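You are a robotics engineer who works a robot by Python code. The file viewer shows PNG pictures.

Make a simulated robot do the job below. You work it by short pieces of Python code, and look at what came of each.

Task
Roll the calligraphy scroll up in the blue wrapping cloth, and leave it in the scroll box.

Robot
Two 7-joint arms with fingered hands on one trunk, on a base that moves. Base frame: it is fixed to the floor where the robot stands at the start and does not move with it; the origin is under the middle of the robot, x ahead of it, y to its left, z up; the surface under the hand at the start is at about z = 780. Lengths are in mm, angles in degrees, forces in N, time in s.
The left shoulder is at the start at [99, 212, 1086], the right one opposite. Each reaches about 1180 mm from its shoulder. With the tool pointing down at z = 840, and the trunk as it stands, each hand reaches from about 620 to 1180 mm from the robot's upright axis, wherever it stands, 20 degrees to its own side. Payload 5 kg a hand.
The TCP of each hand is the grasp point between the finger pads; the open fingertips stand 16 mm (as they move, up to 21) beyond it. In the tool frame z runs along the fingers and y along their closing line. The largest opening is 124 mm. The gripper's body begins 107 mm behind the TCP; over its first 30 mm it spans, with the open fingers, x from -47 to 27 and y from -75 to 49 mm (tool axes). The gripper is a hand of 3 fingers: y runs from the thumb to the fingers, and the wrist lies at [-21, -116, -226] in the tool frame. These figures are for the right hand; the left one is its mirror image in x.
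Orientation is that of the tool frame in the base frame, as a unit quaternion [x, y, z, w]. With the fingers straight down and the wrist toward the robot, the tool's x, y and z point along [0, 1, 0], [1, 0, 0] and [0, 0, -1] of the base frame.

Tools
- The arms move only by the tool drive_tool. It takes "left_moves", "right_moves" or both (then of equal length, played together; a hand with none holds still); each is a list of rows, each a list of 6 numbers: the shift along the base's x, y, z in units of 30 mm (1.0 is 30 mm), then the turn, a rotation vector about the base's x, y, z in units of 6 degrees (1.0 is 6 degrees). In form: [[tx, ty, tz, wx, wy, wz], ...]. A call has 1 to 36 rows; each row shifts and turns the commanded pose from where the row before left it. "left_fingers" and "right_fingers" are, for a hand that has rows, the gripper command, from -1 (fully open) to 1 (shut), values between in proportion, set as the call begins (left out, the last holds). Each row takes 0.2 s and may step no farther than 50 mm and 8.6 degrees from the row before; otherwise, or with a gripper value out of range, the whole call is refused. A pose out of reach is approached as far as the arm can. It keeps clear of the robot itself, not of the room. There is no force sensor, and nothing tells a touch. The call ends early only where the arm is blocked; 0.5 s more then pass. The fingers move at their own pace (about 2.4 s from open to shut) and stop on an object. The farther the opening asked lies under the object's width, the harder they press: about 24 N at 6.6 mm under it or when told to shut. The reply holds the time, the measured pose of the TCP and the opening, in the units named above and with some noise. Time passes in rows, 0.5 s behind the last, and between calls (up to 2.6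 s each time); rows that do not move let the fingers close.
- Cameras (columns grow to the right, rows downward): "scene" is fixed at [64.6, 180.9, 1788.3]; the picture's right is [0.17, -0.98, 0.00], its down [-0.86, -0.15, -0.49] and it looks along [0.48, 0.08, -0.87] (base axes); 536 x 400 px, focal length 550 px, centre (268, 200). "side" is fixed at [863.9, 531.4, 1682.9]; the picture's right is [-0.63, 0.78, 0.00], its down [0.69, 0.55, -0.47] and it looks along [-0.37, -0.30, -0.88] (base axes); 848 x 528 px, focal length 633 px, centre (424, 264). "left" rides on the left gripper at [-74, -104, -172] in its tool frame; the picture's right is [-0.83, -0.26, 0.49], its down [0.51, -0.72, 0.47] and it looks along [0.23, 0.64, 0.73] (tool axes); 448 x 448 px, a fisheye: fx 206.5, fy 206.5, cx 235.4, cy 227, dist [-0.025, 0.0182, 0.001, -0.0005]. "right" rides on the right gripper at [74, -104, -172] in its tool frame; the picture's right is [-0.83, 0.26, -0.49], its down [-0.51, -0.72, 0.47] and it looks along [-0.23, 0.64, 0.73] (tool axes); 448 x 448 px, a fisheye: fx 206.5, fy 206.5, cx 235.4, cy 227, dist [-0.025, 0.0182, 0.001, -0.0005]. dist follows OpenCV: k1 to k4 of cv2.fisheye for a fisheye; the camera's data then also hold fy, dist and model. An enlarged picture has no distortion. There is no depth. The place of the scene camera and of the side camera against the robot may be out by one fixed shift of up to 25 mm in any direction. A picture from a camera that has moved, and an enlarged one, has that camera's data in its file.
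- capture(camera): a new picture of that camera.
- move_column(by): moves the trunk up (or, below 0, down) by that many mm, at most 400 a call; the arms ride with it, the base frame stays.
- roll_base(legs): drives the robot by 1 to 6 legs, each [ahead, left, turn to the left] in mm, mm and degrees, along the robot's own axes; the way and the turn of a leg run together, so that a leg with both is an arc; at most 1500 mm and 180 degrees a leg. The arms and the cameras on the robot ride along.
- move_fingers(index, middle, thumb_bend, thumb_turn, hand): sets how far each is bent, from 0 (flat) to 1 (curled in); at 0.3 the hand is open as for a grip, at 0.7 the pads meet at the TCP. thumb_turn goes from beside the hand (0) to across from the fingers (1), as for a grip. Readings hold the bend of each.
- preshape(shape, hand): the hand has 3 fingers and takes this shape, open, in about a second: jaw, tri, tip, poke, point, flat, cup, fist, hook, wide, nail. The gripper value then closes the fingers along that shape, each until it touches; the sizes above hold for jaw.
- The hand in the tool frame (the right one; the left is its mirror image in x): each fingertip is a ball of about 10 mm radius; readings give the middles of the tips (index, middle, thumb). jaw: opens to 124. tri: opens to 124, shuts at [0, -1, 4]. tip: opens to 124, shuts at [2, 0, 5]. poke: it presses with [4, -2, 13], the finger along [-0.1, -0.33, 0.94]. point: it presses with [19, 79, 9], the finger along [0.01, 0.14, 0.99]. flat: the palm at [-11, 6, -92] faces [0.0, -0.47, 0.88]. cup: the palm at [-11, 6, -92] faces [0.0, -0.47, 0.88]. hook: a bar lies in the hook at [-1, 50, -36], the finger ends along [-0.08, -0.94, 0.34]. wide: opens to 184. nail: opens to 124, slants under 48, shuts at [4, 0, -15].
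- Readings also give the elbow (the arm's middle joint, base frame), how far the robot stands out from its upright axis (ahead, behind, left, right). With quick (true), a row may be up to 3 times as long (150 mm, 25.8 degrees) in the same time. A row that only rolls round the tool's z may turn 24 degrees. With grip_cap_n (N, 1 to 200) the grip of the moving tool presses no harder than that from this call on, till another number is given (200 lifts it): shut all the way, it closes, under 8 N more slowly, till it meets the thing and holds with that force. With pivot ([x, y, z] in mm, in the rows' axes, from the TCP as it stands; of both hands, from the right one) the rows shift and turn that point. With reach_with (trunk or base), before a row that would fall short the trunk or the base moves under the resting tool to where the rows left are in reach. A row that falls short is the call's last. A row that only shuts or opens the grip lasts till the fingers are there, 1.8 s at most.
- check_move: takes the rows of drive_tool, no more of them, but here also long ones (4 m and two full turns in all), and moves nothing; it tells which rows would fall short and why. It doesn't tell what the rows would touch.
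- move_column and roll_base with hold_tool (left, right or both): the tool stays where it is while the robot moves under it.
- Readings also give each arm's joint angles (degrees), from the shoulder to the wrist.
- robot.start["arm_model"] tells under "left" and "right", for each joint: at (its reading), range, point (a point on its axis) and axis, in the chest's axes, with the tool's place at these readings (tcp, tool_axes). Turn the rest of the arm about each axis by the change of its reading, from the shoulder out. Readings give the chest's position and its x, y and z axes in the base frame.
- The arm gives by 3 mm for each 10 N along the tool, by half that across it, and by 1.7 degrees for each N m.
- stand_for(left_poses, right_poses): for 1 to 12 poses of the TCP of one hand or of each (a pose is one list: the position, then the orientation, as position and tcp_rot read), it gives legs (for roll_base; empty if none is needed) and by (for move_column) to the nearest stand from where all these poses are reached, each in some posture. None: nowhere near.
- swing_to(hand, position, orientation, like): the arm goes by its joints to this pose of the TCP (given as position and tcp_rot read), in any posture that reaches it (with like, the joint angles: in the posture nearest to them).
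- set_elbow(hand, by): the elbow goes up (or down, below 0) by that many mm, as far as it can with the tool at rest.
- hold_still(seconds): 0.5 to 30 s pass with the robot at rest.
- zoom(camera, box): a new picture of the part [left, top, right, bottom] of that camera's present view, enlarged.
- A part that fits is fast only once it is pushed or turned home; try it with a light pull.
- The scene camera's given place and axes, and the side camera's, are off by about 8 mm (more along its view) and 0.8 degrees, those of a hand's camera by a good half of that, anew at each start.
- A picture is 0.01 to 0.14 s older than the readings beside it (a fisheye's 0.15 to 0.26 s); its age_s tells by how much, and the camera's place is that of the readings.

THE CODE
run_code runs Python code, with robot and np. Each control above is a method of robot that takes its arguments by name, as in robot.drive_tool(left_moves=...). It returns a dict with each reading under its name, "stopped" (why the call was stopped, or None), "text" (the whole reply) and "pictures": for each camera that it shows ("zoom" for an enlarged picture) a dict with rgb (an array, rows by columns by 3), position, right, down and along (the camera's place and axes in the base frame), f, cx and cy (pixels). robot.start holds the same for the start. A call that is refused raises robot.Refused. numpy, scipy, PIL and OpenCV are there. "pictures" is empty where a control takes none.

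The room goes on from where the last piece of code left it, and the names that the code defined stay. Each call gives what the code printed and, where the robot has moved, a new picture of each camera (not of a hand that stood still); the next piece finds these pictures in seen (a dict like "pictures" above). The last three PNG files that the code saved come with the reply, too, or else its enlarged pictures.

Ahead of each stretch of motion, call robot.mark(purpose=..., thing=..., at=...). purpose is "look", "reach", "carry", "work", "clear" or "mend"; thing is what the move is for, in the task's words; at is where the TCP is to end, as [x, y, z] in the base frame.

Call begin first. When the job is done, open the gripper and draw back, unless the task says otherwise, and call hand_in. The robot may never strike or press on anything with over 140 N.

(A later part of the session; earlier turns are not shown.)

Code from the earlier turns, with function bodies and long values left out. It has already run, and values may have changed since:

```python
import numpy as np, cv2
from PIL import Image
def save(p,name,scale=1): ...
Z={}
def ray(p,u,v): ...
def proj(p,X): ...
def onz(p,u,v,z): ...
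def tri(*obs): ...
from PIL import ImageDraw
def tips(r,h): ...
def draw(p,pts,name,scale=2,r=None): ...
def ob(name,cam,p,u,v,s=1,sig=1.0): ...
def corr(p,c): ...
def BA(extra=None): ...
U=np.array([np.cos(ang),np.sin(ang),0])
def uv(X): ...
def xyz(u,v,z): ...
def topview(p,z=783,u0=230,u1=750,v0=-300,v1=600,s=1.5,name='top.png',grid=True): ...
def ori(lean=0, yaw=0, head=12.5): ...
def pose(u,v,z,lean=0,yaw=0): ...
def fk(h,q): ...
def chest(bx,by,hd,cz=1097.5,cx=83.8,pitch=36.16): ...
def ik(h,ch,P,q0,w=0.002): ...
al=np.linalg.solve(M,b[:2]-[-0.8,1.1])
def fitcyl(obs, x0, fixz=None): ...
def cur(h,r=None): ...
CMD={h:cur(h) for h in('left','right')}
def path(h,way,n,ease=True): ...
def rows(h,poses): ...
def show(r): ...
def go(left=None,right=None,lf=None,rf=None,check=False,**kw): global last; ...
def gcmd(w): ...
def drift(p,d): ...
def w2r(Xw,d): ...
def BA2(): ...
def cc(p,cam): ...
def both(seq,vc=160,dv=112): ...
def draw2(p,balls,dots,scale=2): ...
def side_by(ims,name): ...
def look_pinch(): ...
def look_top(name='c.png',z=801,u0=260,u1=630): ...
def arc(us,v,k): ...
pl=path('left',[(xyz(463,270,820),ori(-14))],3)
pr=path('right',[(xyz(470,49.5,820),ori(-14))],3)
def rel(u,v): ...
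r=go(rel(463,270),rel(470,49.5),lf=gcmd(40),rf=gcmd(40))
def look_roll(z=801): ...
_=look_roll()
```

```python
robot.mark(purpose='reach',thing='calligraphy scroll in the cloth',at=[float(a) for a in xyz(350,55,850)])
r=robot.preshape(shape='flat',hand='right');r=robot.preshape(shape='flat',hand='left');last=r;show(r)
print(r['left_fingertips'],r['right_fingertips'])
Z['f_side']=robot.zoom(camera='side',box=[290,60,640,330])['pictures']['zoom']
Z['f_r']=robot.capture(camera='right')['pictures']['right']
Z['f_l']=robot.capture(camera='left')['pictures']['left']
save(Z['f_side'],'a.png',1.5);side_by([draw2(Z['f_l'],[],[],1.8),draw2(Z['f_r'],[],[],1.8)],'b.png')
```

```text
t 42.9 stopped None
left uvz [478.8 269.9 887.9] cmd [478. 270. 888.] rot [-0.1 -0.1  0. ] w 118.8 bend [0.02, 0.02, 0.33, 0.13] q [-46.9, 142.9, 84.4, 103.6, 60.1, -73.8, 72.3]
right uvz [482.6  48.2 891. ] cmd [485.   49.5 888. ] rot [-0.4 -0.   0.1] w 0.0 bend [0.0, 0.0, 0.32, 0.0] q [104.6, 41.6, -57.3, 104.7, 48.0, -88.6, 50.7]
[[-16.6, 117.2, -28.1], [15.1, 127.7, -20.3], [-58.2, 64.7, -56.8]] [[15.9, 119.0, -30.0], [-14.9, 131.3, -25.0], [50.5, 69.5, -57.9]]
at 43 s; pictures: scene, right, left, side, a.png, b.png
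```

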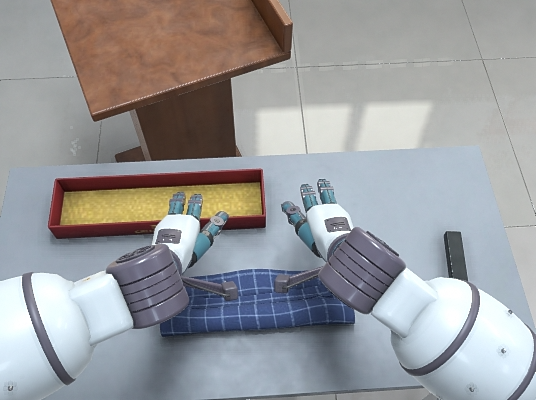

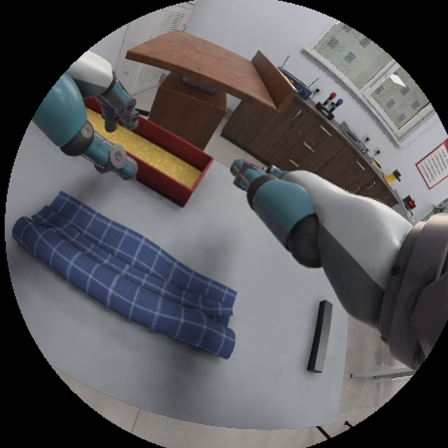

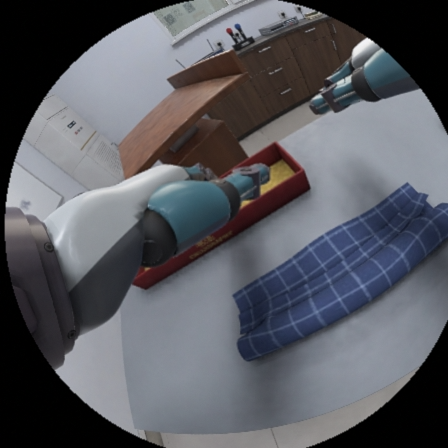

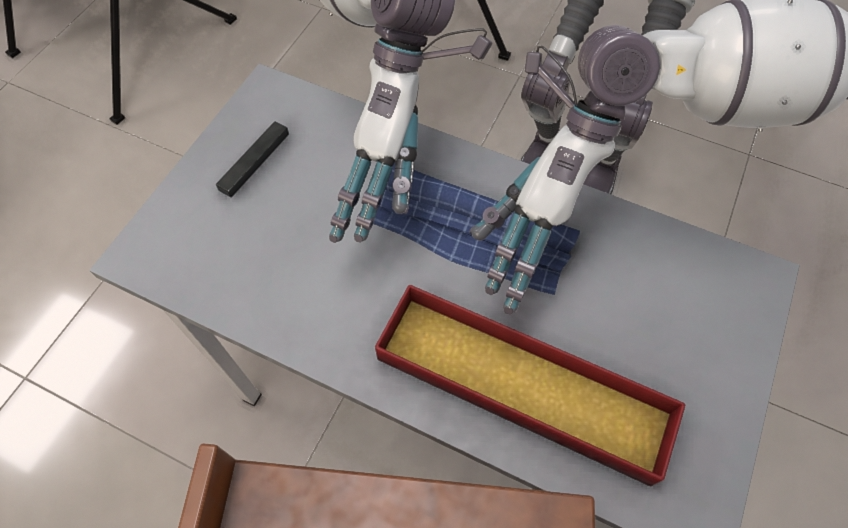

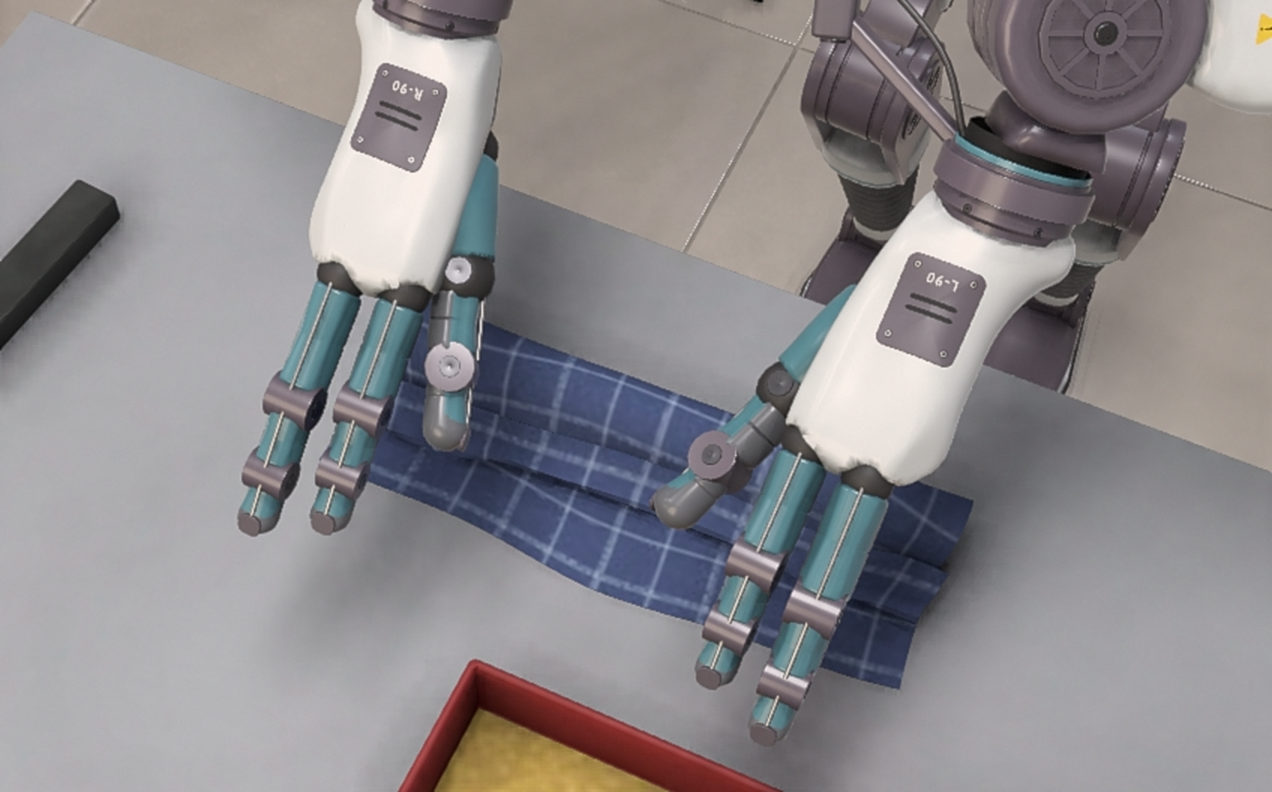

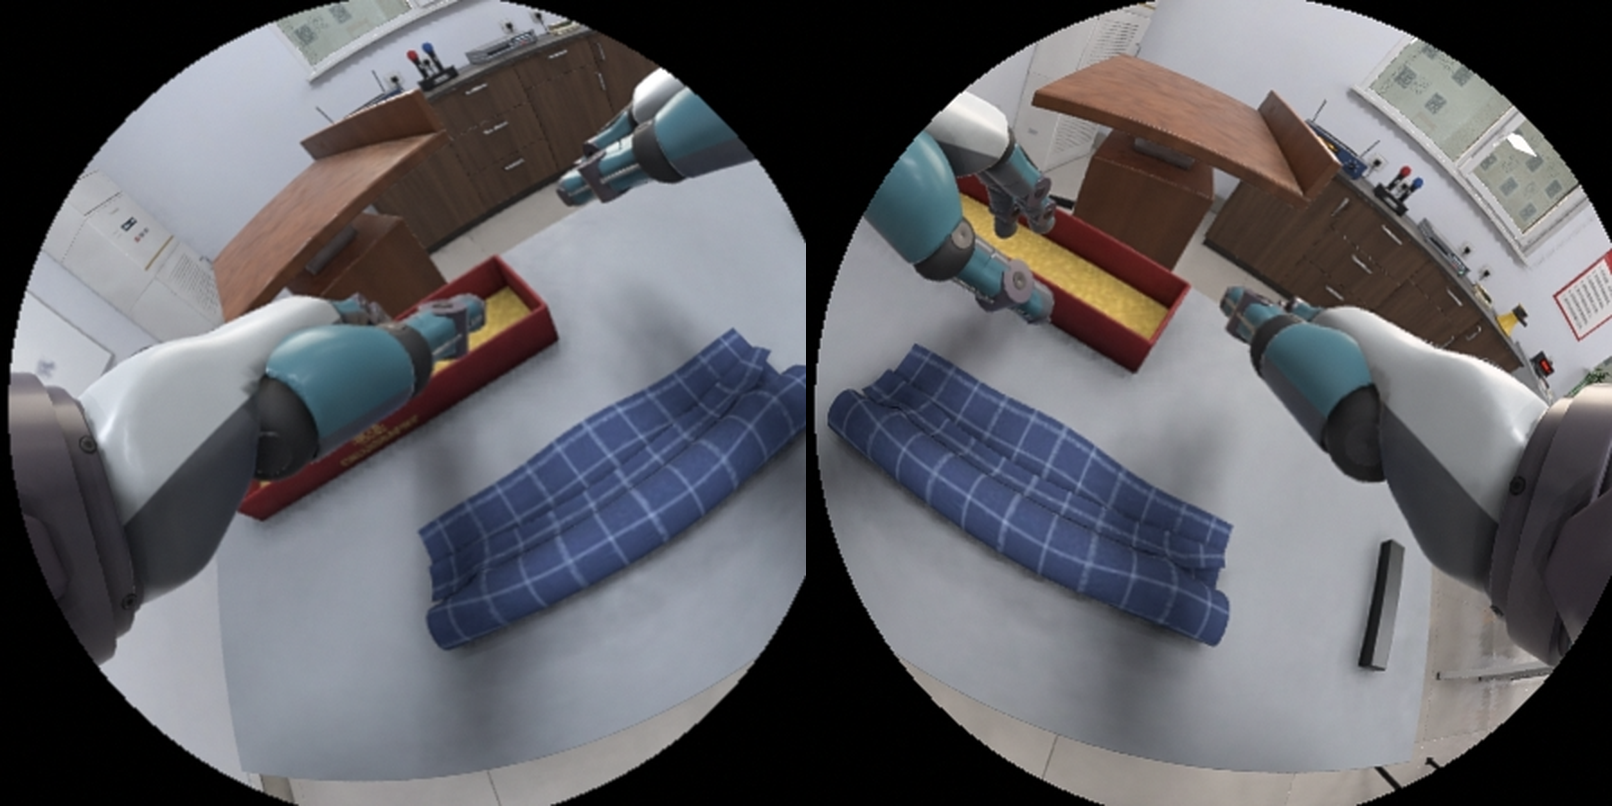

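```python
Z['f_scene']=robot.zoom(camera='scene',box=[150,165,360,290])['pictures']['zoom']
TT=np.vstack([tips(last,'left'),tips(last,'right')])
draw2(cc(Z['f_scene'],'scene'),TT,[],2.6).save('a.png')
draw2(cc(Z['f_side'],'side'),TT,[],1.5).save('b.png')
```

```text
at 43 s; pictures: a.png, b.png
```

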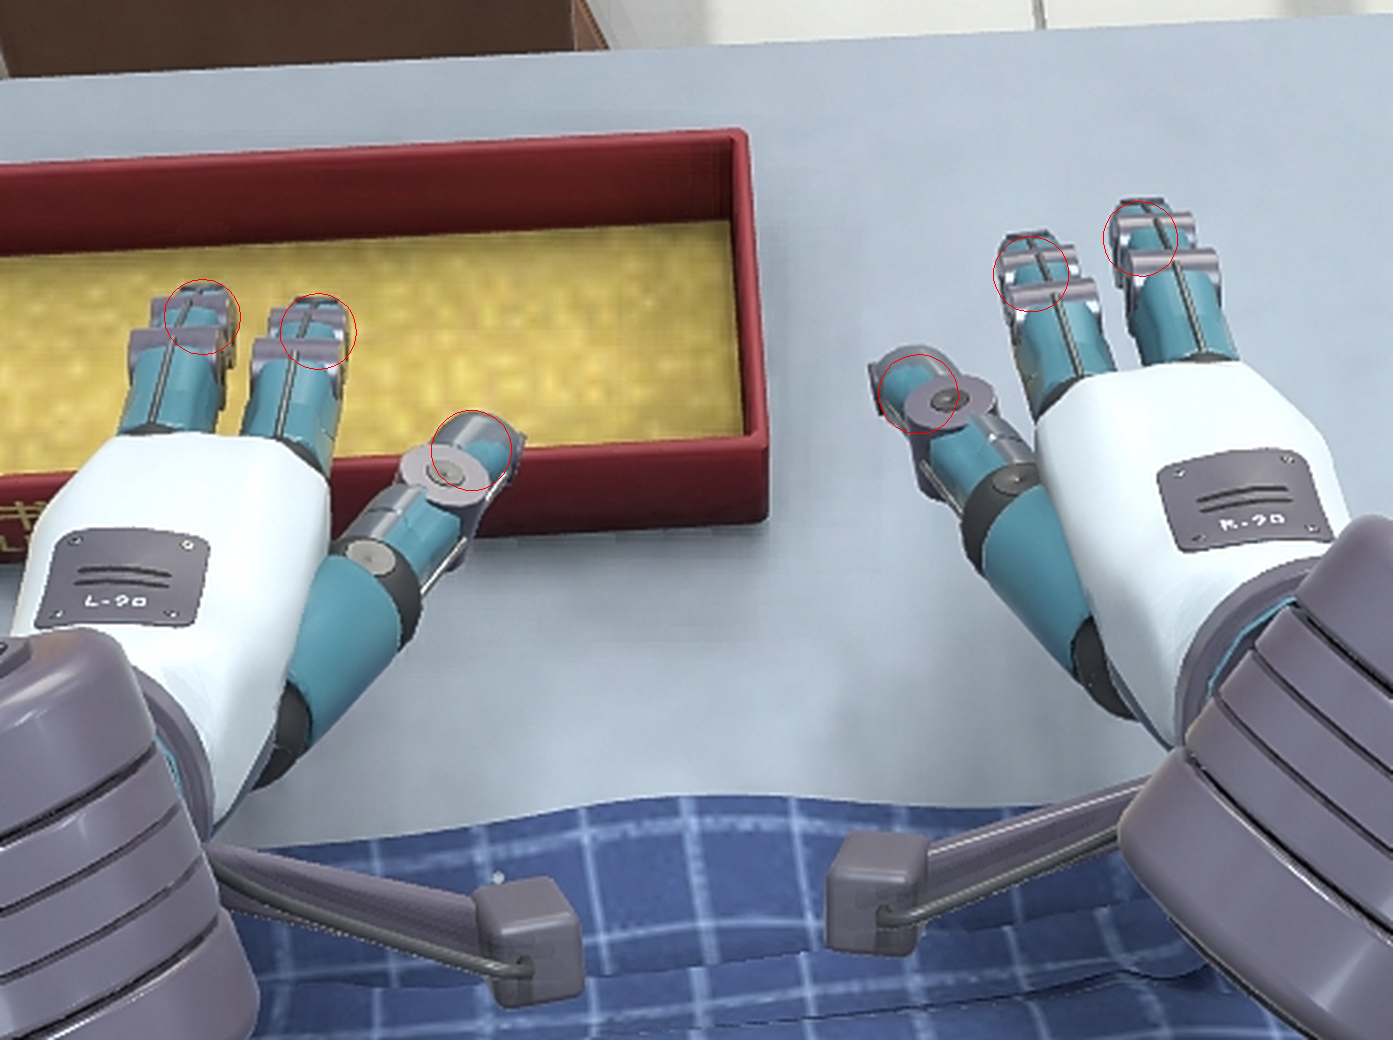

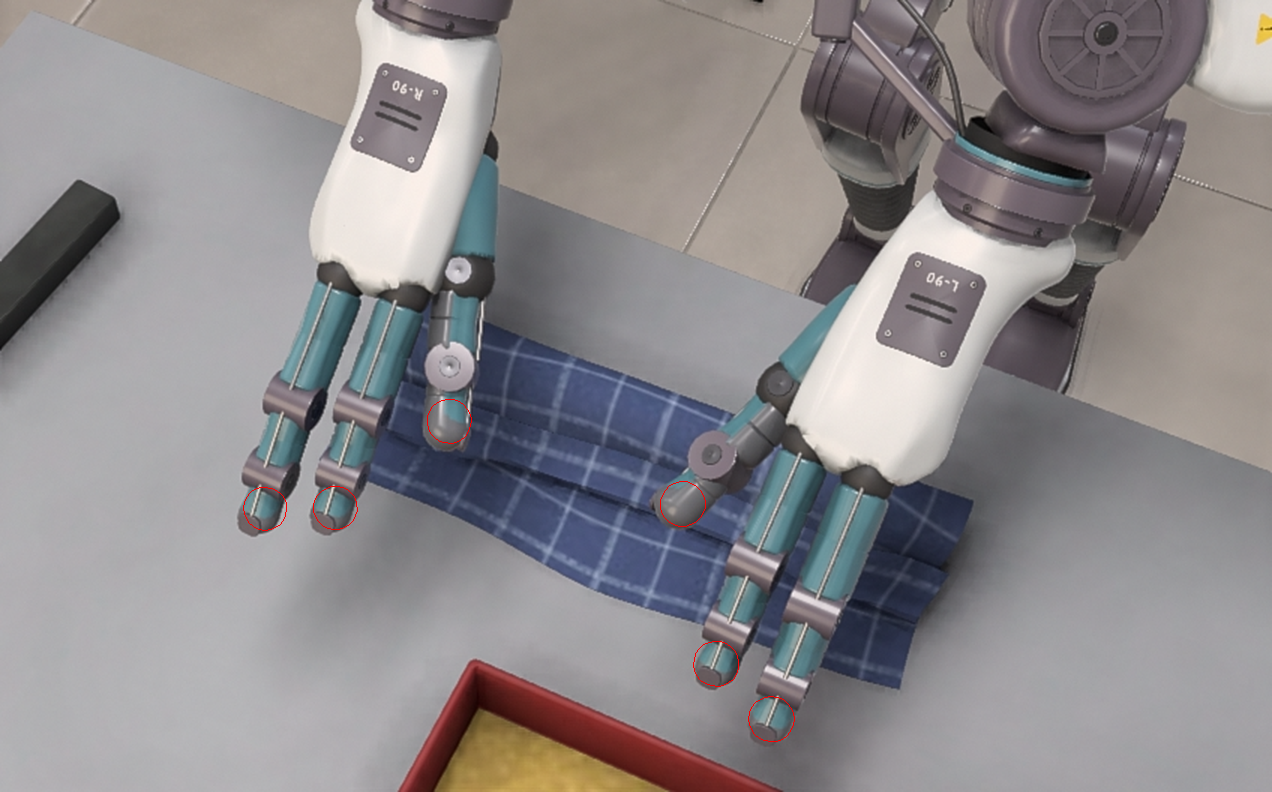

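```python
a_,b_=cc(Z['f_scene'],'scene'),cc(Z['f_side'],'side')
def tool(h,Xw,r=None):
    p,R=cur(h,r);return R.inv().apply(Xw-p)
J={'right':dict(iMCP=((1080,405),(403,296)),iPIP=((1052,308),(364,408)),iDIP=((1038,268),(343,476)),itip=((1029,268),(331,511)),mMCP=((1200,378),(339,277)),mPIP=((1172,277),(295,403)),mDIP=((1153,236),(273,476)),mtip=((1140,233),(261,512)),tMCP=((1002,515),(470,277)),ttip=((914,385),(446,427))),
   'left':dict(iMCP=((290,462),(803,440)),iPIP=((297,365),(756,564)),iDIP=((308,332),(729,631)),itip=((317,329),(716,666)),mMCP=((165,455),(866,480)),mPIP=((176,355),(814,612)),mDIP=((192,320),(784,686)),mtip=((200,316),(771,719)))}
for h in J:
    for n,(p,q) in J[h].items():
        Xw,e=tri((a_,p[0]/2.6,p[1]/2.6),(b_,q[0]/1.5,q[1]/1.5));t=tool(h,Xw);print(h,n,t,e,'fwd',round(t@[0,.88,.47],1),'down',round(t@[0,-.47,.88],1))
    for t in last[h+'_fingertips']: print('  read',t,round(np.dot(t,[0,.88,.47]),1),round(np.dot(t,[0,-.47,.88]),1))
# roll shape
a,b,c,d,e=_
```

```text
right iMCP [ 15.   42.5 -98.6] [0.2, 0.2] fwd -8.9 down -106.7
right iPIP [ 16.1  86.3 -68.8] [0.2, 0.2] fwd 43.7 down -101.1
right iDIP [ 16.4 110.8 -46.7] [0.5, 0.5] fwd 75.6 down -93.2
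right itip [ 15.7 121.2 -29.9] [0.7, 0.7] fwd 92.6 down -83.3
right mMCP [ -14.3   47.2 -100.8] [0.5, 0.5] fwd -5.8 down -110.9
right mPIP [-15.2  95.6 -65.1] [0.7, 0.7] fwd 53.5 down -102.3
right mDIP [-15.  122.1 -41.1] [1.0, 1.0] fwd 88.1 down -93.6
right mtip [-15.4 133.5 -24.7] [0.4, 0.4] fwd 105.9 down -84.5
right tMCP [ 35.6  16.7 -93.9] [0.3, 0.3] fwd -29.5 down -90.5
right ttip [ 50.9  72.6 -57.5] [0.5, 0.5] fwd 36.8 down -84.7
  read [15.9, 119.0, -30.0] 90.6 -82.3
  read [-14.9, 131.3, -25.0] 103.8 -83.7
  read [50.5, 69.5, -57.9] 33.9 -83.6
left iMCP [ -17.8   39.8 -102.2] [0.5, 0.5] fwd -13.1 down -108.6
left iPIP [-15.8  85.  -68. ] [0.0, 0.0] fwd 42.9 down -99.8
left iDIP [-15.9 107.9 -44.4] [0.2, 0.2] fwd 74.1 down -89.8
left itip [-16.3 118.1 -28. ] [0.0, 0.0] fwd 90.8 down -80.2
left mMCP [ 12.8  44.7 -98.9] [1.1, 1.1] fwd -7.1 down -108.0
left mPIP [ 15.2  92.7 -62.3] [0.2, 0.2] fwd 52.3 down -98.4
left mDIP [ 15.3 117.9 -36. ] [0.2, 0.2] fwd 86.8 down -87.1
left mtip [ 15.4 127.8 -20.8] [0.3, 0.3] fwd 102.7 down -78.3
  read [-16.6, 117.2, -28.1] 89.9 -79.8
  read [15.1, 127.7, -20.3] 102.8 -77.9
  read [-58.2, 64.7, -56.8] 30.2 -80.4
at 43 s; pictures: none, as the robot has not moved
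```

```python
def stereo_profile(pics,vs,u0=370,u1=520,zr=(776,835),win=(5,22),name='a.png'):
    zs=np.arange(zr[0],zr[1],1.0);s=1.0
    v0,v1=-20,340
    sc=[]
    for z in zs:
        ims=[np.asarray(topview(p,z=z,u0=u0,u1=u1,v0=v0,v1=v1,s=2,name=None,grid=False).convert('L')).astype(np.float32) for p in pics]
        ims=[cv2.GaussianBlur(i,(0,0),1)-cv2.GaussianBlur(i,(0,0),6) for i in ims]
        ims=[np.clip(i,-12,20) for i in ims]
        k=(win[1]*4+1,win[0]*2+1);tot=0
        for i in range(len(ims)):
            for j in range(i):
                tot=tot+cv2.blur(ims[i]*ims[j],k)/np.sqrt(cv2.blur(ims[i]**2,k)*cv2.blur(ims[j]**2,k)+1e-2)
        sc.append(tot/(len(ims)*(len(ims)-1)/2))
    sc=np.array(sc);out=[]
    for v in vs:
        m=sc[::-1,::-1,int((v1-v)*2)];im=cv2.resize((np.clip(m,0,1)**2*255).astype(np.uint8),None,fx=3,fy=6,interpolation=cv2.INTER_NEAREST)
        im=Image.fromarray(im).convert('RGB');d=ImageDraw.Draw(im)
        for u in range(int(np.ceil(u0/20)*20),u1,20): d.line([(u-u0)*6,0,(u-u0)*6,im.height],fill=(120,60,0));d.text(((u-u0)*6+2,2),str(u),fill=(255,0,0))
        for z in range(780,zr[1],10): d.line([0,(zr[1]-.5-z)*6,im.width,(zr[1]-.5-z)*6],fill=(120,60,0));d.text((2,(zr[1]-.5-z)*6),str(z),fill=(255,0,0))
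        d.text((im.width-60,20),'v=%d'%v,fill=(0,255,0));out.append(im)
    o=Image.new('RGB',(out[0].width,sum(i.height for i in out)));y=0
    for i in out:o.paste(i,(0,y));y+=i.height
    o.save(name)
a,b,c,d,e=_
stereo_profile([cc(c,'right'),cc(d,'left'),cc(b,'scene')],[230,160,90])
```

```text
at 43 s; pictures: a.png
```

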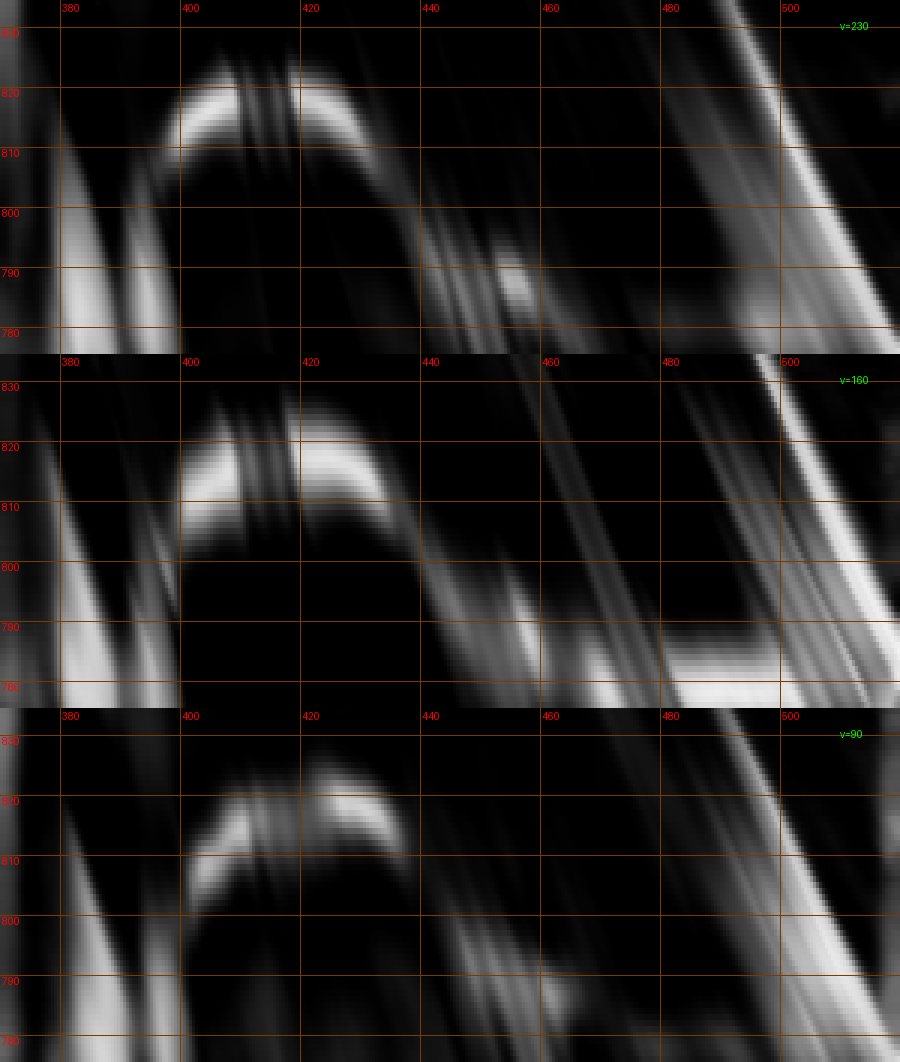

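```python
import matplotlib
matplotlib.use('Agg')
import matplotlib.pyplot as plt
CAPS=[([15,41,-99],[16,84.5,-69],12),([16,84.5,-69],[16,109,-47],11),([16,109,-47],[15.9,119,-30],11),
      ([-14.5,45,-101],[-15,93.5,-65.4],12),([-15,93.5,-65.4],[-15,120,-41.4],11),([-15,120,-41.4],[-14.9,131.3,-25],11),
      ([35.6,14,-94],[50.5,69.5,-58],13),([10,-45,-125],[35.6,14,-94],20)]
LEAN,YAW=22,22
RO={'right':ori(LEAN,YAW),'left':ori(LEAN,-YAW)}
def mir(h,p): return np.array(p,float)*([-1,1,1] if h=='left' else 1)
TIPM=np.array([0.5,125.1,-27.5])
def profile(Rr=20,caps=CAPS):
    R=RO['right'];o=uv(R.apply(TIPM));us=np.arange(-130,31+Rr-20,0.25);low=np.full(len(us),1e3)
    for a,b,r in caps:
        for t in np.linspace(0,1,60):
            q=uv(R.apply(np.array(a)*(1-t)+np.array(b)*t))-o;d=(r+Rr)**2-(us-q[0])**2
            low=np.where(d>0,np.minimum(low,q[2]-np.sqrt(np.maximum(d,0))),low)
    ok=low<500;us,low=us[ok][::-1],low[ok][::-1]
    s=np.r_[0,np.cumsum(np.hypot(np.diff(us),np.diff(low)))];s-=np.interp(0,-us,s)
    return s,us,low   # roll centre relative to the tips' middle, by arc length (0: straight under the tips)
s_,pu,pz=profile()
for k in range(-25,75,5): print(k,round(np.interp(k,s_,pu),1),round(np.interp(k,s_,pz),1),round(np.degrees(np.arctan2(np.interp(k+1,s_,pz)-np.interp(k-1,s_,pz),np.interp(k-1,s_,pu)-np.interp(k+1,s_,pu)))))
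def handpose(h,tu,tv,tz):
    R=RO[h];return (xyz(tu,tv,tz)-R.apply(mir(h,TIPM)),R)
def stroke(h,u0,v,zc,s0,s1,n,press,Rr=20):
    s,pu,pz=profile(Rr);out=[]
    for k in np.linspace(s0,s1,n+1):
        out.append(handpose(h,u0+(k-s0)-np.interp(k,s,pu),v,zc-np.interp(k,s,pz)-press))
    return out
VL,VR=238,78
CMD['left']=cur('left');CMD['right']=cur('right')
bl=stroke('left',414.5,VL,799,18,-20,8,3.5);br=stroke('right',421.5,VR,799,18,-20,8,3.5)
def approach(h,P,n,up=28):
    p,R=P;return path(h,[(p+[0,0,up+20]+25*U,R),(p+[0,0,up],R),(p+[0,0,6],R)],n)
al=approach('left',bl[0],10);ar=approach('right',br[0],10)
fl=stroke('left',376.5,VL,799,-20,50,10,3.5);fr=stroke('right',383.5,VR,799,-20,50,10,3.5)
go(al+bl+fl,ar+br+fr,check=True)
print(uv(bl[0][0]),uv(br[0][0]),uv(bl[-1][0]))
```

```text
Traceback (most recent call last):
  File "code33", line 2, in <module>
    import matplotlib
ModuleNotFoundError: No module named 'matplotlib'
at 43 s; pictures: none, as the robot has not moved
```

```python
CAPS=[([15,41,-99],[16,84.5,-69],12),([16,84.5,-69],[16,109,-47],11),([16,109,-47],[15.9,119,-30],11),
      ([-14.5,45,-101],[-15,93.5,-65.4],12),([-15,93.5,-65.4],[-15,120,-41.4],11),([-15,120,-41.4],[-14.9,131.3,-25],11),
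      ([35.6,14,-94],[50.5,69.5,-58],13),([10,-45,-125],[35.6,14,-94],20)]
LEAN,YAW=22,22
RO={'right':ori(LEAN,YAW),'left':ori(LEAN,-YAW)}
def mir(h,p): return np.array(p,float)*([-1,1,1] if h=='left' else 1)
TIPM=np.array([0.5,125.1,-27.5])
def profile(Rr=20,caps=CAPS):
    R=RO['right'];o=uv(R.apply(TIPM));us=np.arange(-130,31+Rr-20,0.25);low=np.full(len(us),1e3)
    for a,b,r in caps:
        for t in np.linspace(0,1,60):
            q=uv(R.apply(np.array(a)*(1-t)+np.array(b)*t))-o;d=(r+Rr)**2-(us-q[0])**2
            low=np.where(d>0,np.minimum(low,q[2]-np.sqrt(np.maximum(d,0))),low)
    ok=low<500;us,low=us[ok][::-1],low[ok][::-1]
    s=np.r_[0,np.cumsum(np.hypot(np.diff(us),np.diff(low)))];s-=np.interp(0,-us,s)
    return s,us,low   # roll centre relative to the tips' middle, by arc length (0: straight under the tips)
s_,pu,pz=profile()
for k in range(-25,75,5): print(k,round(np.interp(k,s_,pu),1),round(np.interp(k,s_,pz),1),round(np.degrees(np.arctan2(np.interp(k+1,s_,pz)-np.interp(k-1,s_,pz),np.interp(k-1,s_,pu)-np.interp(k+1,s_,pu)))))
def handpose(h,tu,tv,tz):
    R=RO[h];return (xyz(tu,tv,tz)-R.apply(mir(h,TIPM)),R)
def stroke(h,u0,v,zc,s0,s1,n,press,Rr=20):
    s,pu,pz=profile(Rr);out=[]
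    for k in np.linspace(s0,s1,n+1):
        out.append(handpose(h,u0+(k-s0)-np.interp(k,s,pu),v,zc-np.interp(k,s,pz)-press))
    return out
VL,VR=238,78
CMD['left']=cur('left');CMD['right']=cur('right')
bl=stroke('left',414.5,VL,799,18,-20,8,3.5);br=stroke('right',421.5,VR,799,18,-20,8,3.5)
def approach(h,P,n,up=28):
    p,R=P;return path(h,[(p+[0,0,up+20]+25*U,R),(p+[0,0,up],R),(p+[0,0,6],R)],n)
al=approach('left',bl[0],10);ar=approach('right',br[0],10)
fl=stroke('left',376.5,VL,799,-20,50,10,3.5);fr=stroke('right',383.5,VR,799,-20,50,10,3.5)
go(al+bl+fl,ar+br+fr,check=True)
print(uv(bl[0][0]),uv(br[0][0]),uv(bl[-1][0]))
```

```text
-25 24.3 -28.4 -23
-20 19.6 -30.0 -14
-15 14.7 -30.9 -5
-10 9.7 -30.9 4
-5 4.8 -30.1 13
0 0.0 -28.6 0
5 -4.8 -30.1 -13
10 -9.7 -30.9 -4
15 -14.7 -30.8 5
20 -19.6 -30.0 14
25 -24.3 -28.4 24
30 -28.7 -26.0 33
35 -32.7 -23.0 40
40 -36.6 -19.8 40
45 -40.4 -16.6 40
50 -44.7 -14.1 21
55 -49.3 -12.3 21
60 -52.9 -14.9 -47
65 -56.5 -18.3 -39
70 -60.7 -21.1 -30
left_moves max step 25.606447065626515 6.385990748275743
right_moves max step 25.549784667690176 6.3913081215196765
every row is in reach
left fingertips at the last pose, as now bent (base frame): [[416.0, 324.0, 808.0], [434.0, 353.0, 804.0], [351.0, 293.0, 814.0]]
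right fingertips at the last pose, as now bent (base frame): [[457.0, 194.0, 808.0], [486.0, 176.0, 807.0], [391.0, 191.0, 815.0]]
[334.3 278.1 753.6] [341.3  37.9 753.6] [259.1 278.1 753.2]
at 43 s; pictures: scene, side
```

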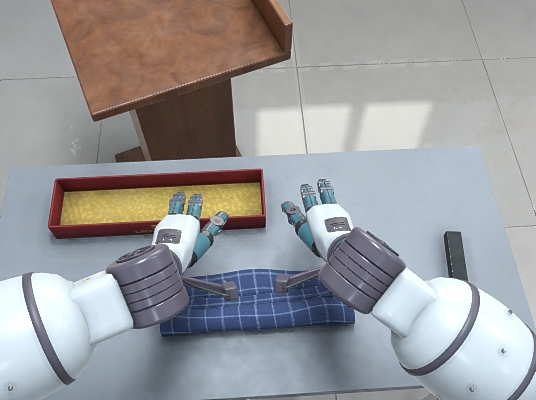

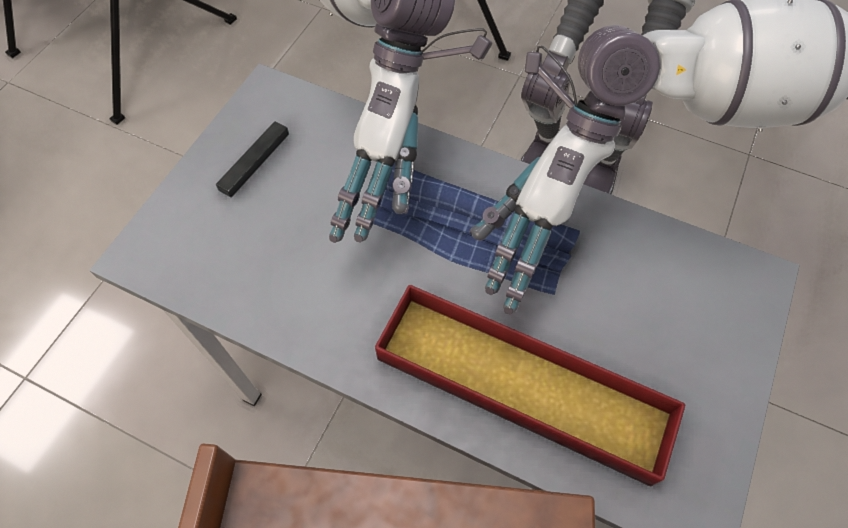

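```python
bl=stroke('left',414.5,VL,799,22,-22,8,3.5);br=stroke('right',421.5,VR,799,22,-22,8,3.5)
def approach(h,P,n,up=28,end=8):
    p,R=P;return path(h,[(p+[0,0,up+16]+30*U,R),(p+[0,0,up]+4*U,R),(p+[0,0,end],R)],n)
al=approach('left',bl[0],11);ar=approach('right',br[0],11)
robot.mark(purpose='reach',thing='calligraphy scroll in the cloth',at=[float(a) for a in br[0][0]])
r=go(al,ar)
def showtips():
    for h in('left','right'): print(h,'tips',[uv(t).round(1).tolist() for t in tips(last,h)],last[h+'_fingertips'])
showtips()
def look3(z=801):
    a,b=look_top(z=z)
    c=robot.capture(camera='right')['pictures']['right'];d=robot.capture(camera='left')['pictures']['left']
    e=robot.zoom(camera='side',box=[340,140,610,310])['pictures']['zoom'];save(e,'a.png',1.5)
    return a,b,c,d,e
pp=look3()
```

```text
t 46.2 stopped None
left uvz [338.3 278.  761.9] cmd [338.2 278.1 760.6] rot [ -4.3 -21.9 -21.9] w 118.8 bend [0.0, 0.0, 0.7, 0.0] q [-49.9, 129.1, 61.8, 130.8, 8.7, -54.4, 94.2]
right uvz [347.6  38.1 760.1] cmd [345.2  37.9 760.6] rot [  4.2 -21.7  21.5] w 0.0 bend [0.0, 0.0, 0.32, 0.0] q [76.6, 63.1, -56.5, 129.5, 23.0, -49.5, 53.2]
left tips [[422.4, 225.9, 835.2], [447.1, 250.0, 833.6], [357.9, 215.0, 842.1]] [[-16.5, 118.0, -31.1], [15.2, 130.2, -24.4], [-50.9, 69.1, -58.4]]
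right tips [[433.3, 90.2, 832.5], [457.5, 65.9, 832.5], [368.6, 100.8, 839.9]] [[16.7, 118.9, -30.0], [-14.9, 131.3, -25.0], [50.5, 69.5, -57.9]]
at 46 s; pictures: scene, right, left, side, c.png, a.png
```

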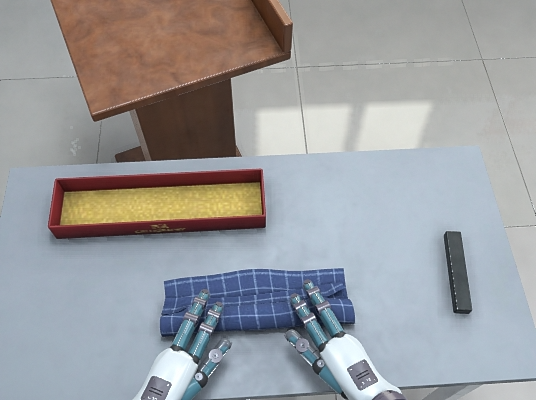

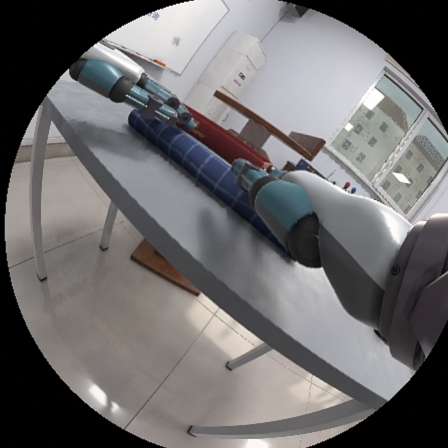

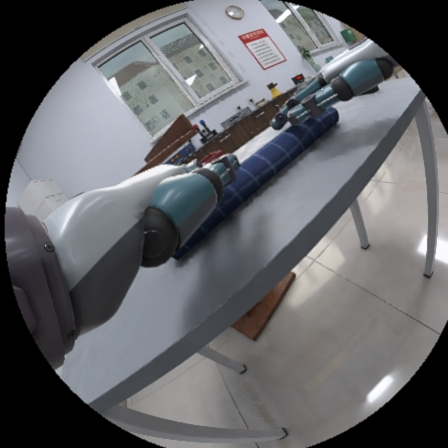

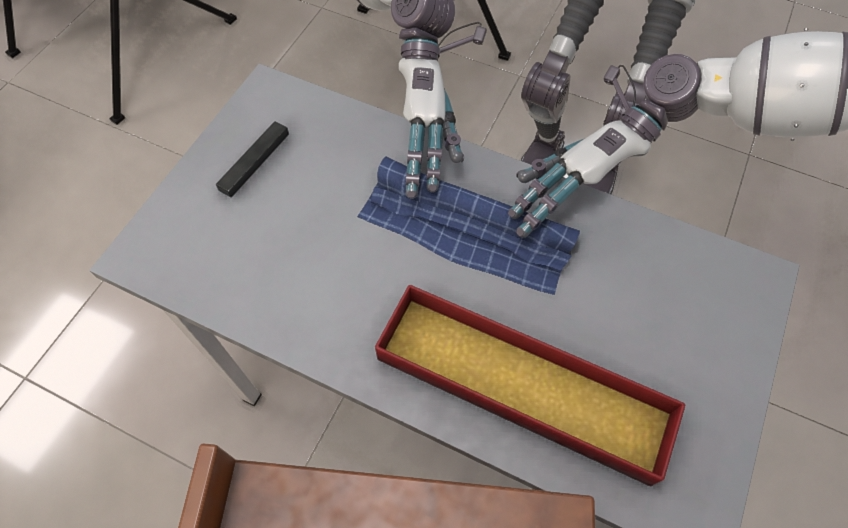

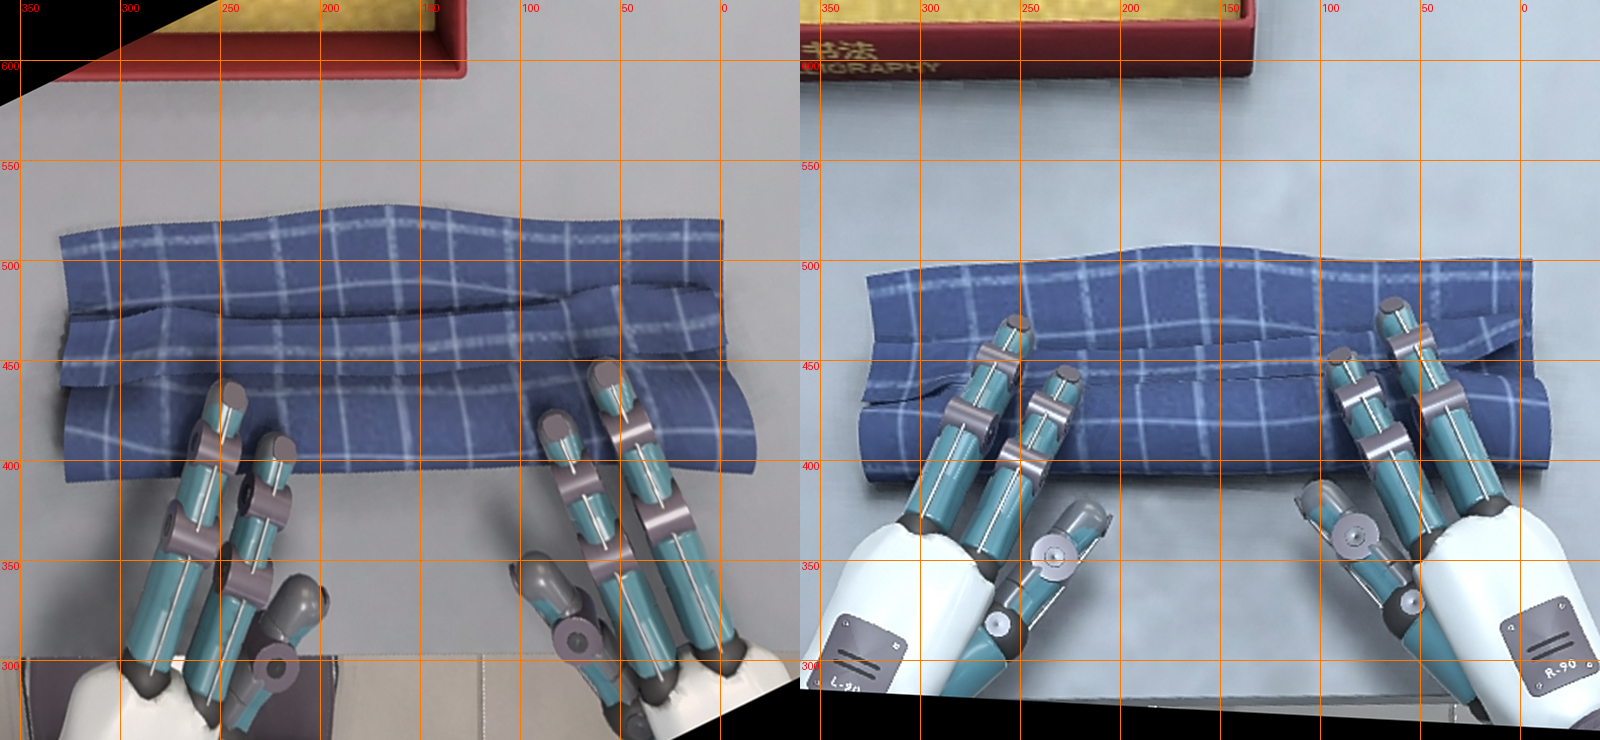

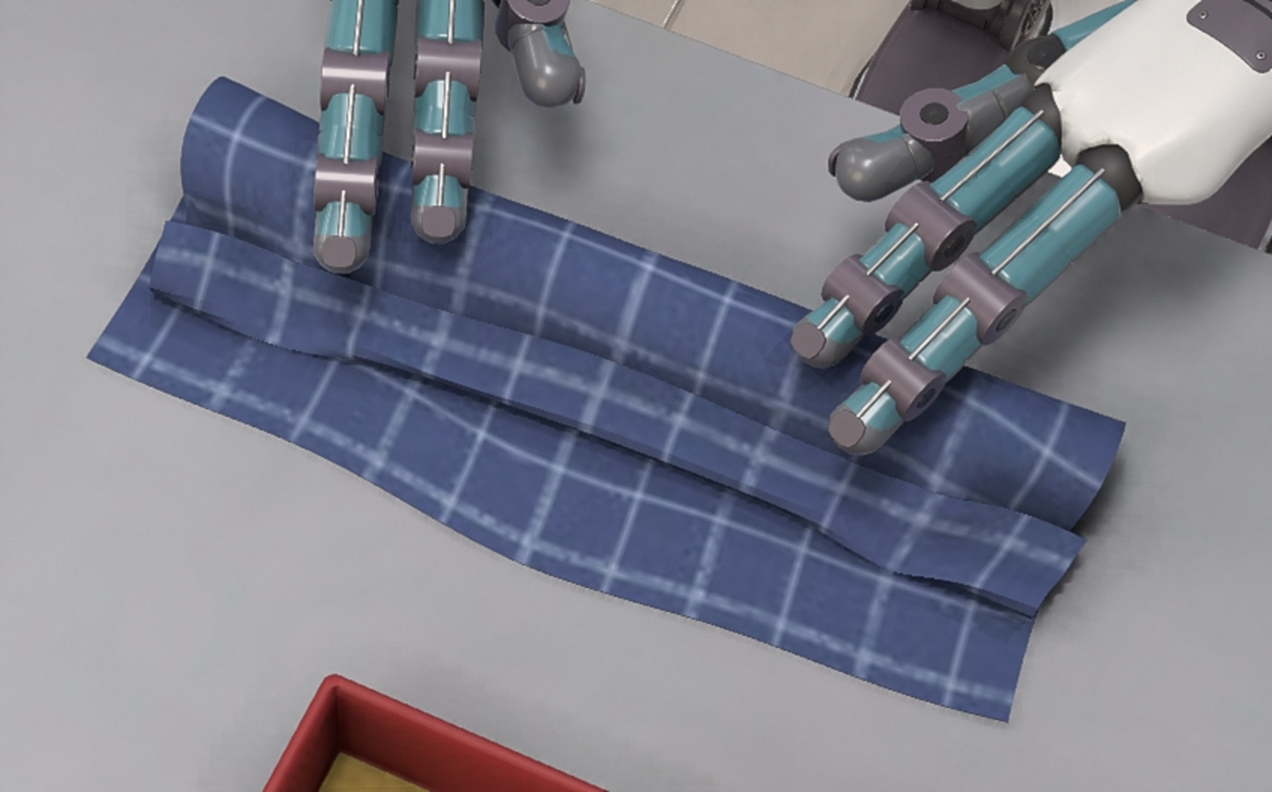

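```python
bl=stroke('left',414.5,VL,799,22,-22,10,4);br=stroke('right',420.5,VR,799,22,-22,10,3.5)
robot.mark(purpose='work',thing='calligraphy scroll in the cloth',at=[float(a) for a in br[-1][0]])
r=go([bl[0]]+bl,[br[0]]+br);showtips();pp=look3()
```

```text
t 49.2 stopped None
left uvz [249.  279.8 754.3] cmd [251.2 278.1 752.1] rot [ -4.2 -22.  -22.1] w 0.0 bend [0.0, 0.01, 0.7, 0.0] q [-50.7, 127.7, 56.2, 141.5, 0.9, -63.7, 99.2]
right uvz [259.4  38.1 751.4] cmd [257.2  37.9 752.6] rot [  4.4 -22.7  21.4] w 0.0 bend [0.0, 0.0, 0.32, 0.0] q [67.6, 69.2, -55.4, 140.1, 12.3, -50.8, 61.8]
left tips [[333.2, 226.9, 827.9], [357.8, 251.3, 824.5], [268.3, 216.7, 834.4]] [[-16.9, 118.6, -31.0], [15.1, 129.8, -22.7], [-50.9, 69.1, -58.4]]
right tips [[343.9, 88.8, 825.8], [368.8, 65.0, 827.0], [279.2, 100.2, 831.8]] [[16.0, 118.6, -30.6], [-15.3, 132.3, -26.1], [50.5, 69.5, -57.9]]
at 51 s; pictures: scene, right, left, side, c.png, a.png
```

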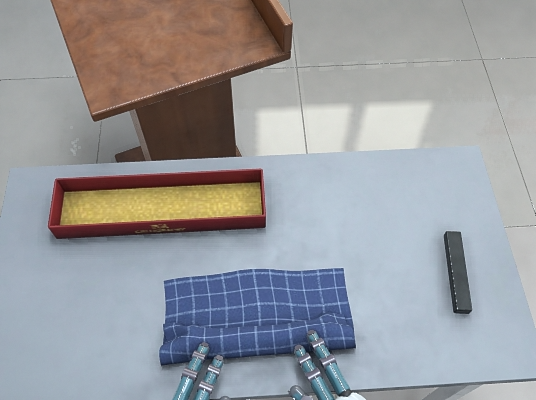

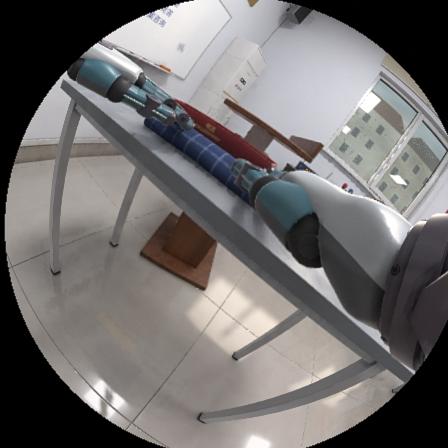

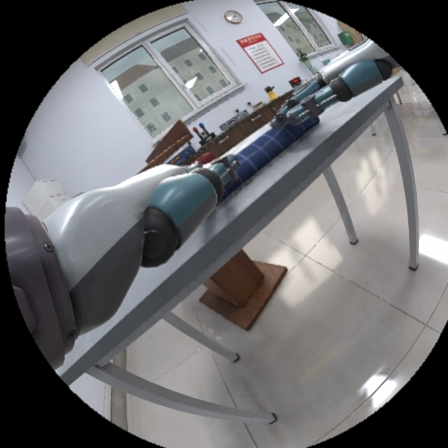

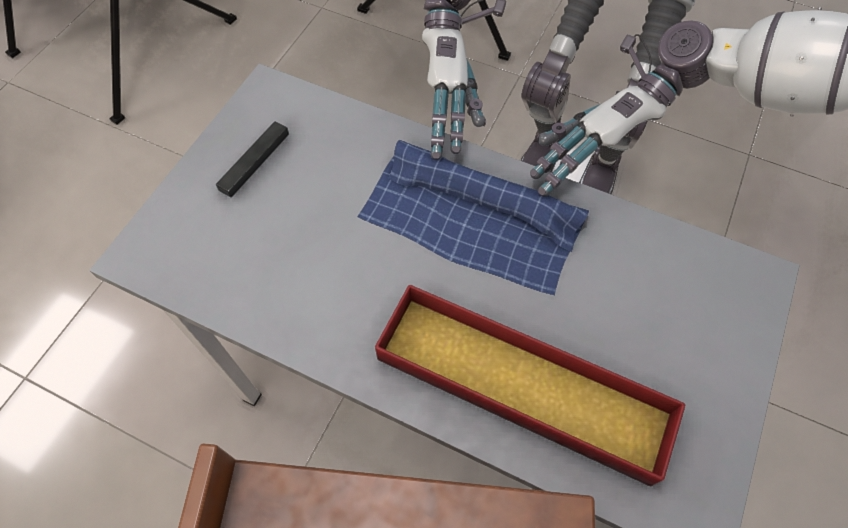

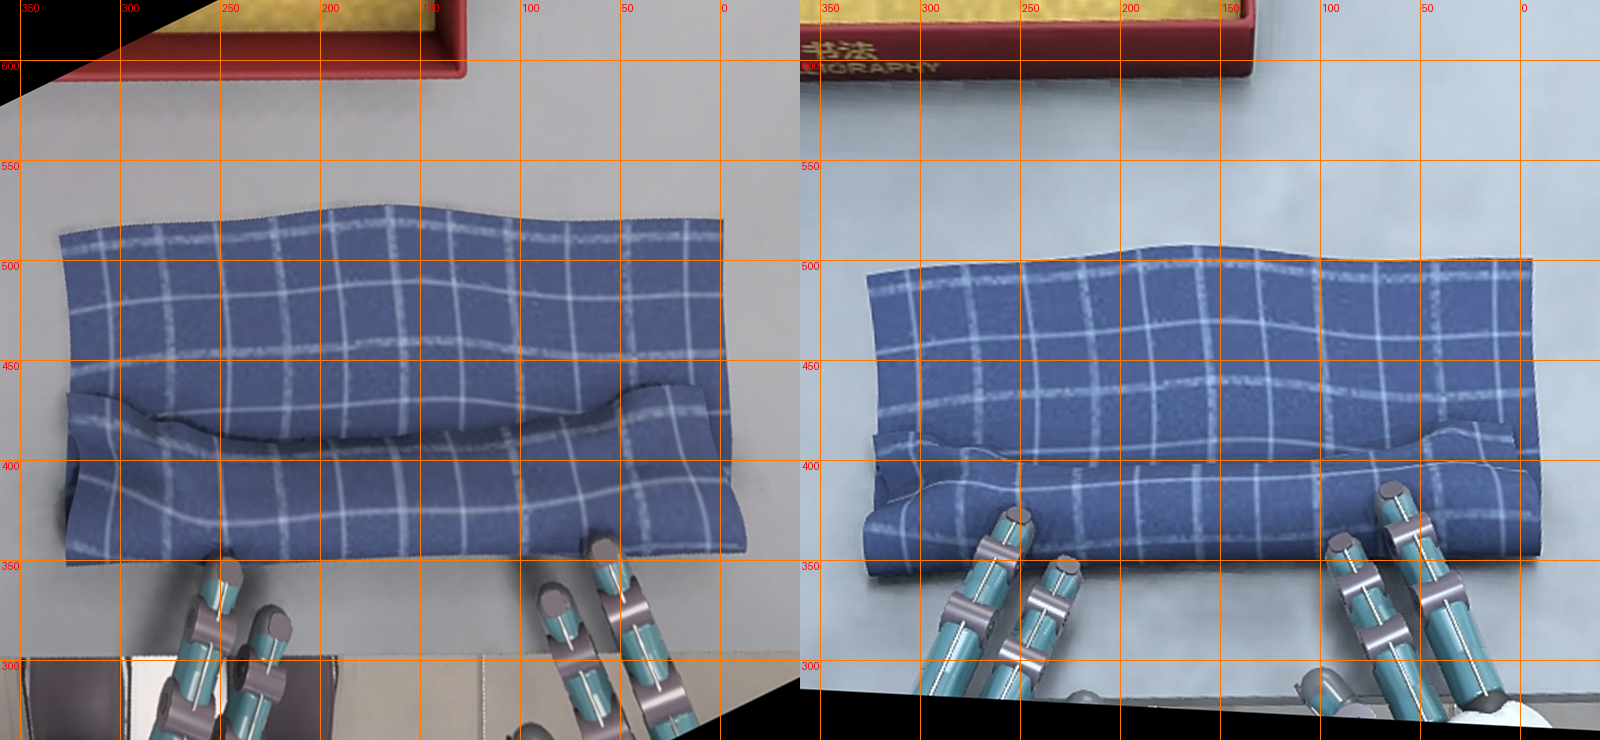

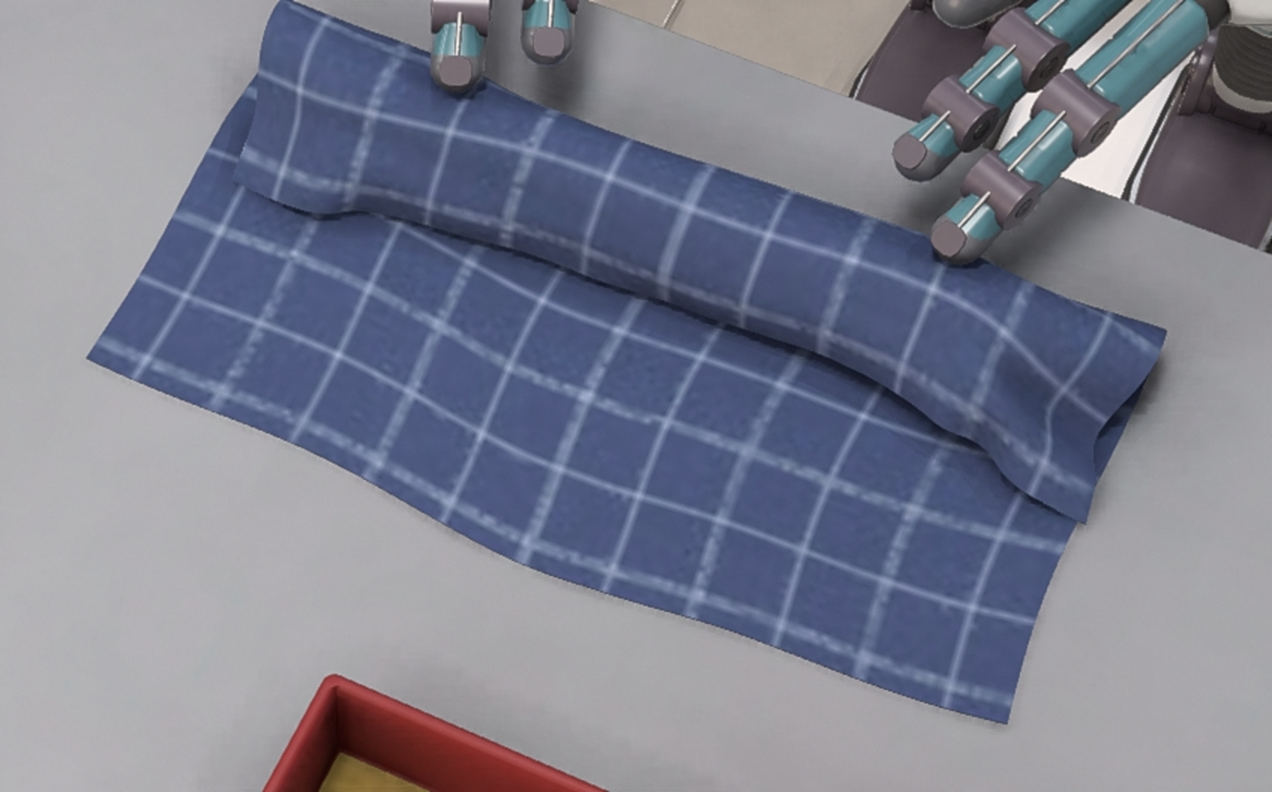

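```python
fl=stroke('left',370.5,VL,799,-22,30,12,4);fr=stroke('right',376.5,VR,799,-22,30,12,3.5)
robot.mark(purpose='work',thing='calligraphy scroll in the cloth',at=[float(a) for a in fr[-1][0]])
r=go(fl[1:],fr[1:]);showtips();pp=look3()
```

```text
t 53.9 stopped None
left uvz [352.8 277.5 750.5] cmd [353.4 278.1 748.6] rot [ -4.5 -22.4 -22. ] w 0.0 bend [0.0, 0.0, 0.7, 0.0] q [-48.1, 131.2, 57.9, 128.2, 6.1, -52.7, 98.3]
right uvz [361.9  40.3 749.4] cmd [359.4  37.9 749.1] rot [  4.7 -22.2  21.5] w 0.0 bend [0.0, 0.0, 0.32, 0.0] q [76.1, 61.6, -56.5, 126.8, 22.7, -47.7, 52.3]
left tips [[436.8, 226.3, 825.1], [462.1, 249.1, 823.3], [371.7, 214.9, 831.1]] [[-15.7, 118.4, -31.4], [15.0, 131.3, -24.1], [-50.9, 69.1, -58.4]]
right tips [[446.8, 91.1, 823.3], [471.7, 67.6, 821.5], [382.2, 102.2, 829.9]] [[16.0, 118.6, -30.6], [-15.1, 131.2, -23.6], [50.5, 69.5, -57.9]]
at 54 s; pictures: scene, right, left, side, c.png, a.png
```

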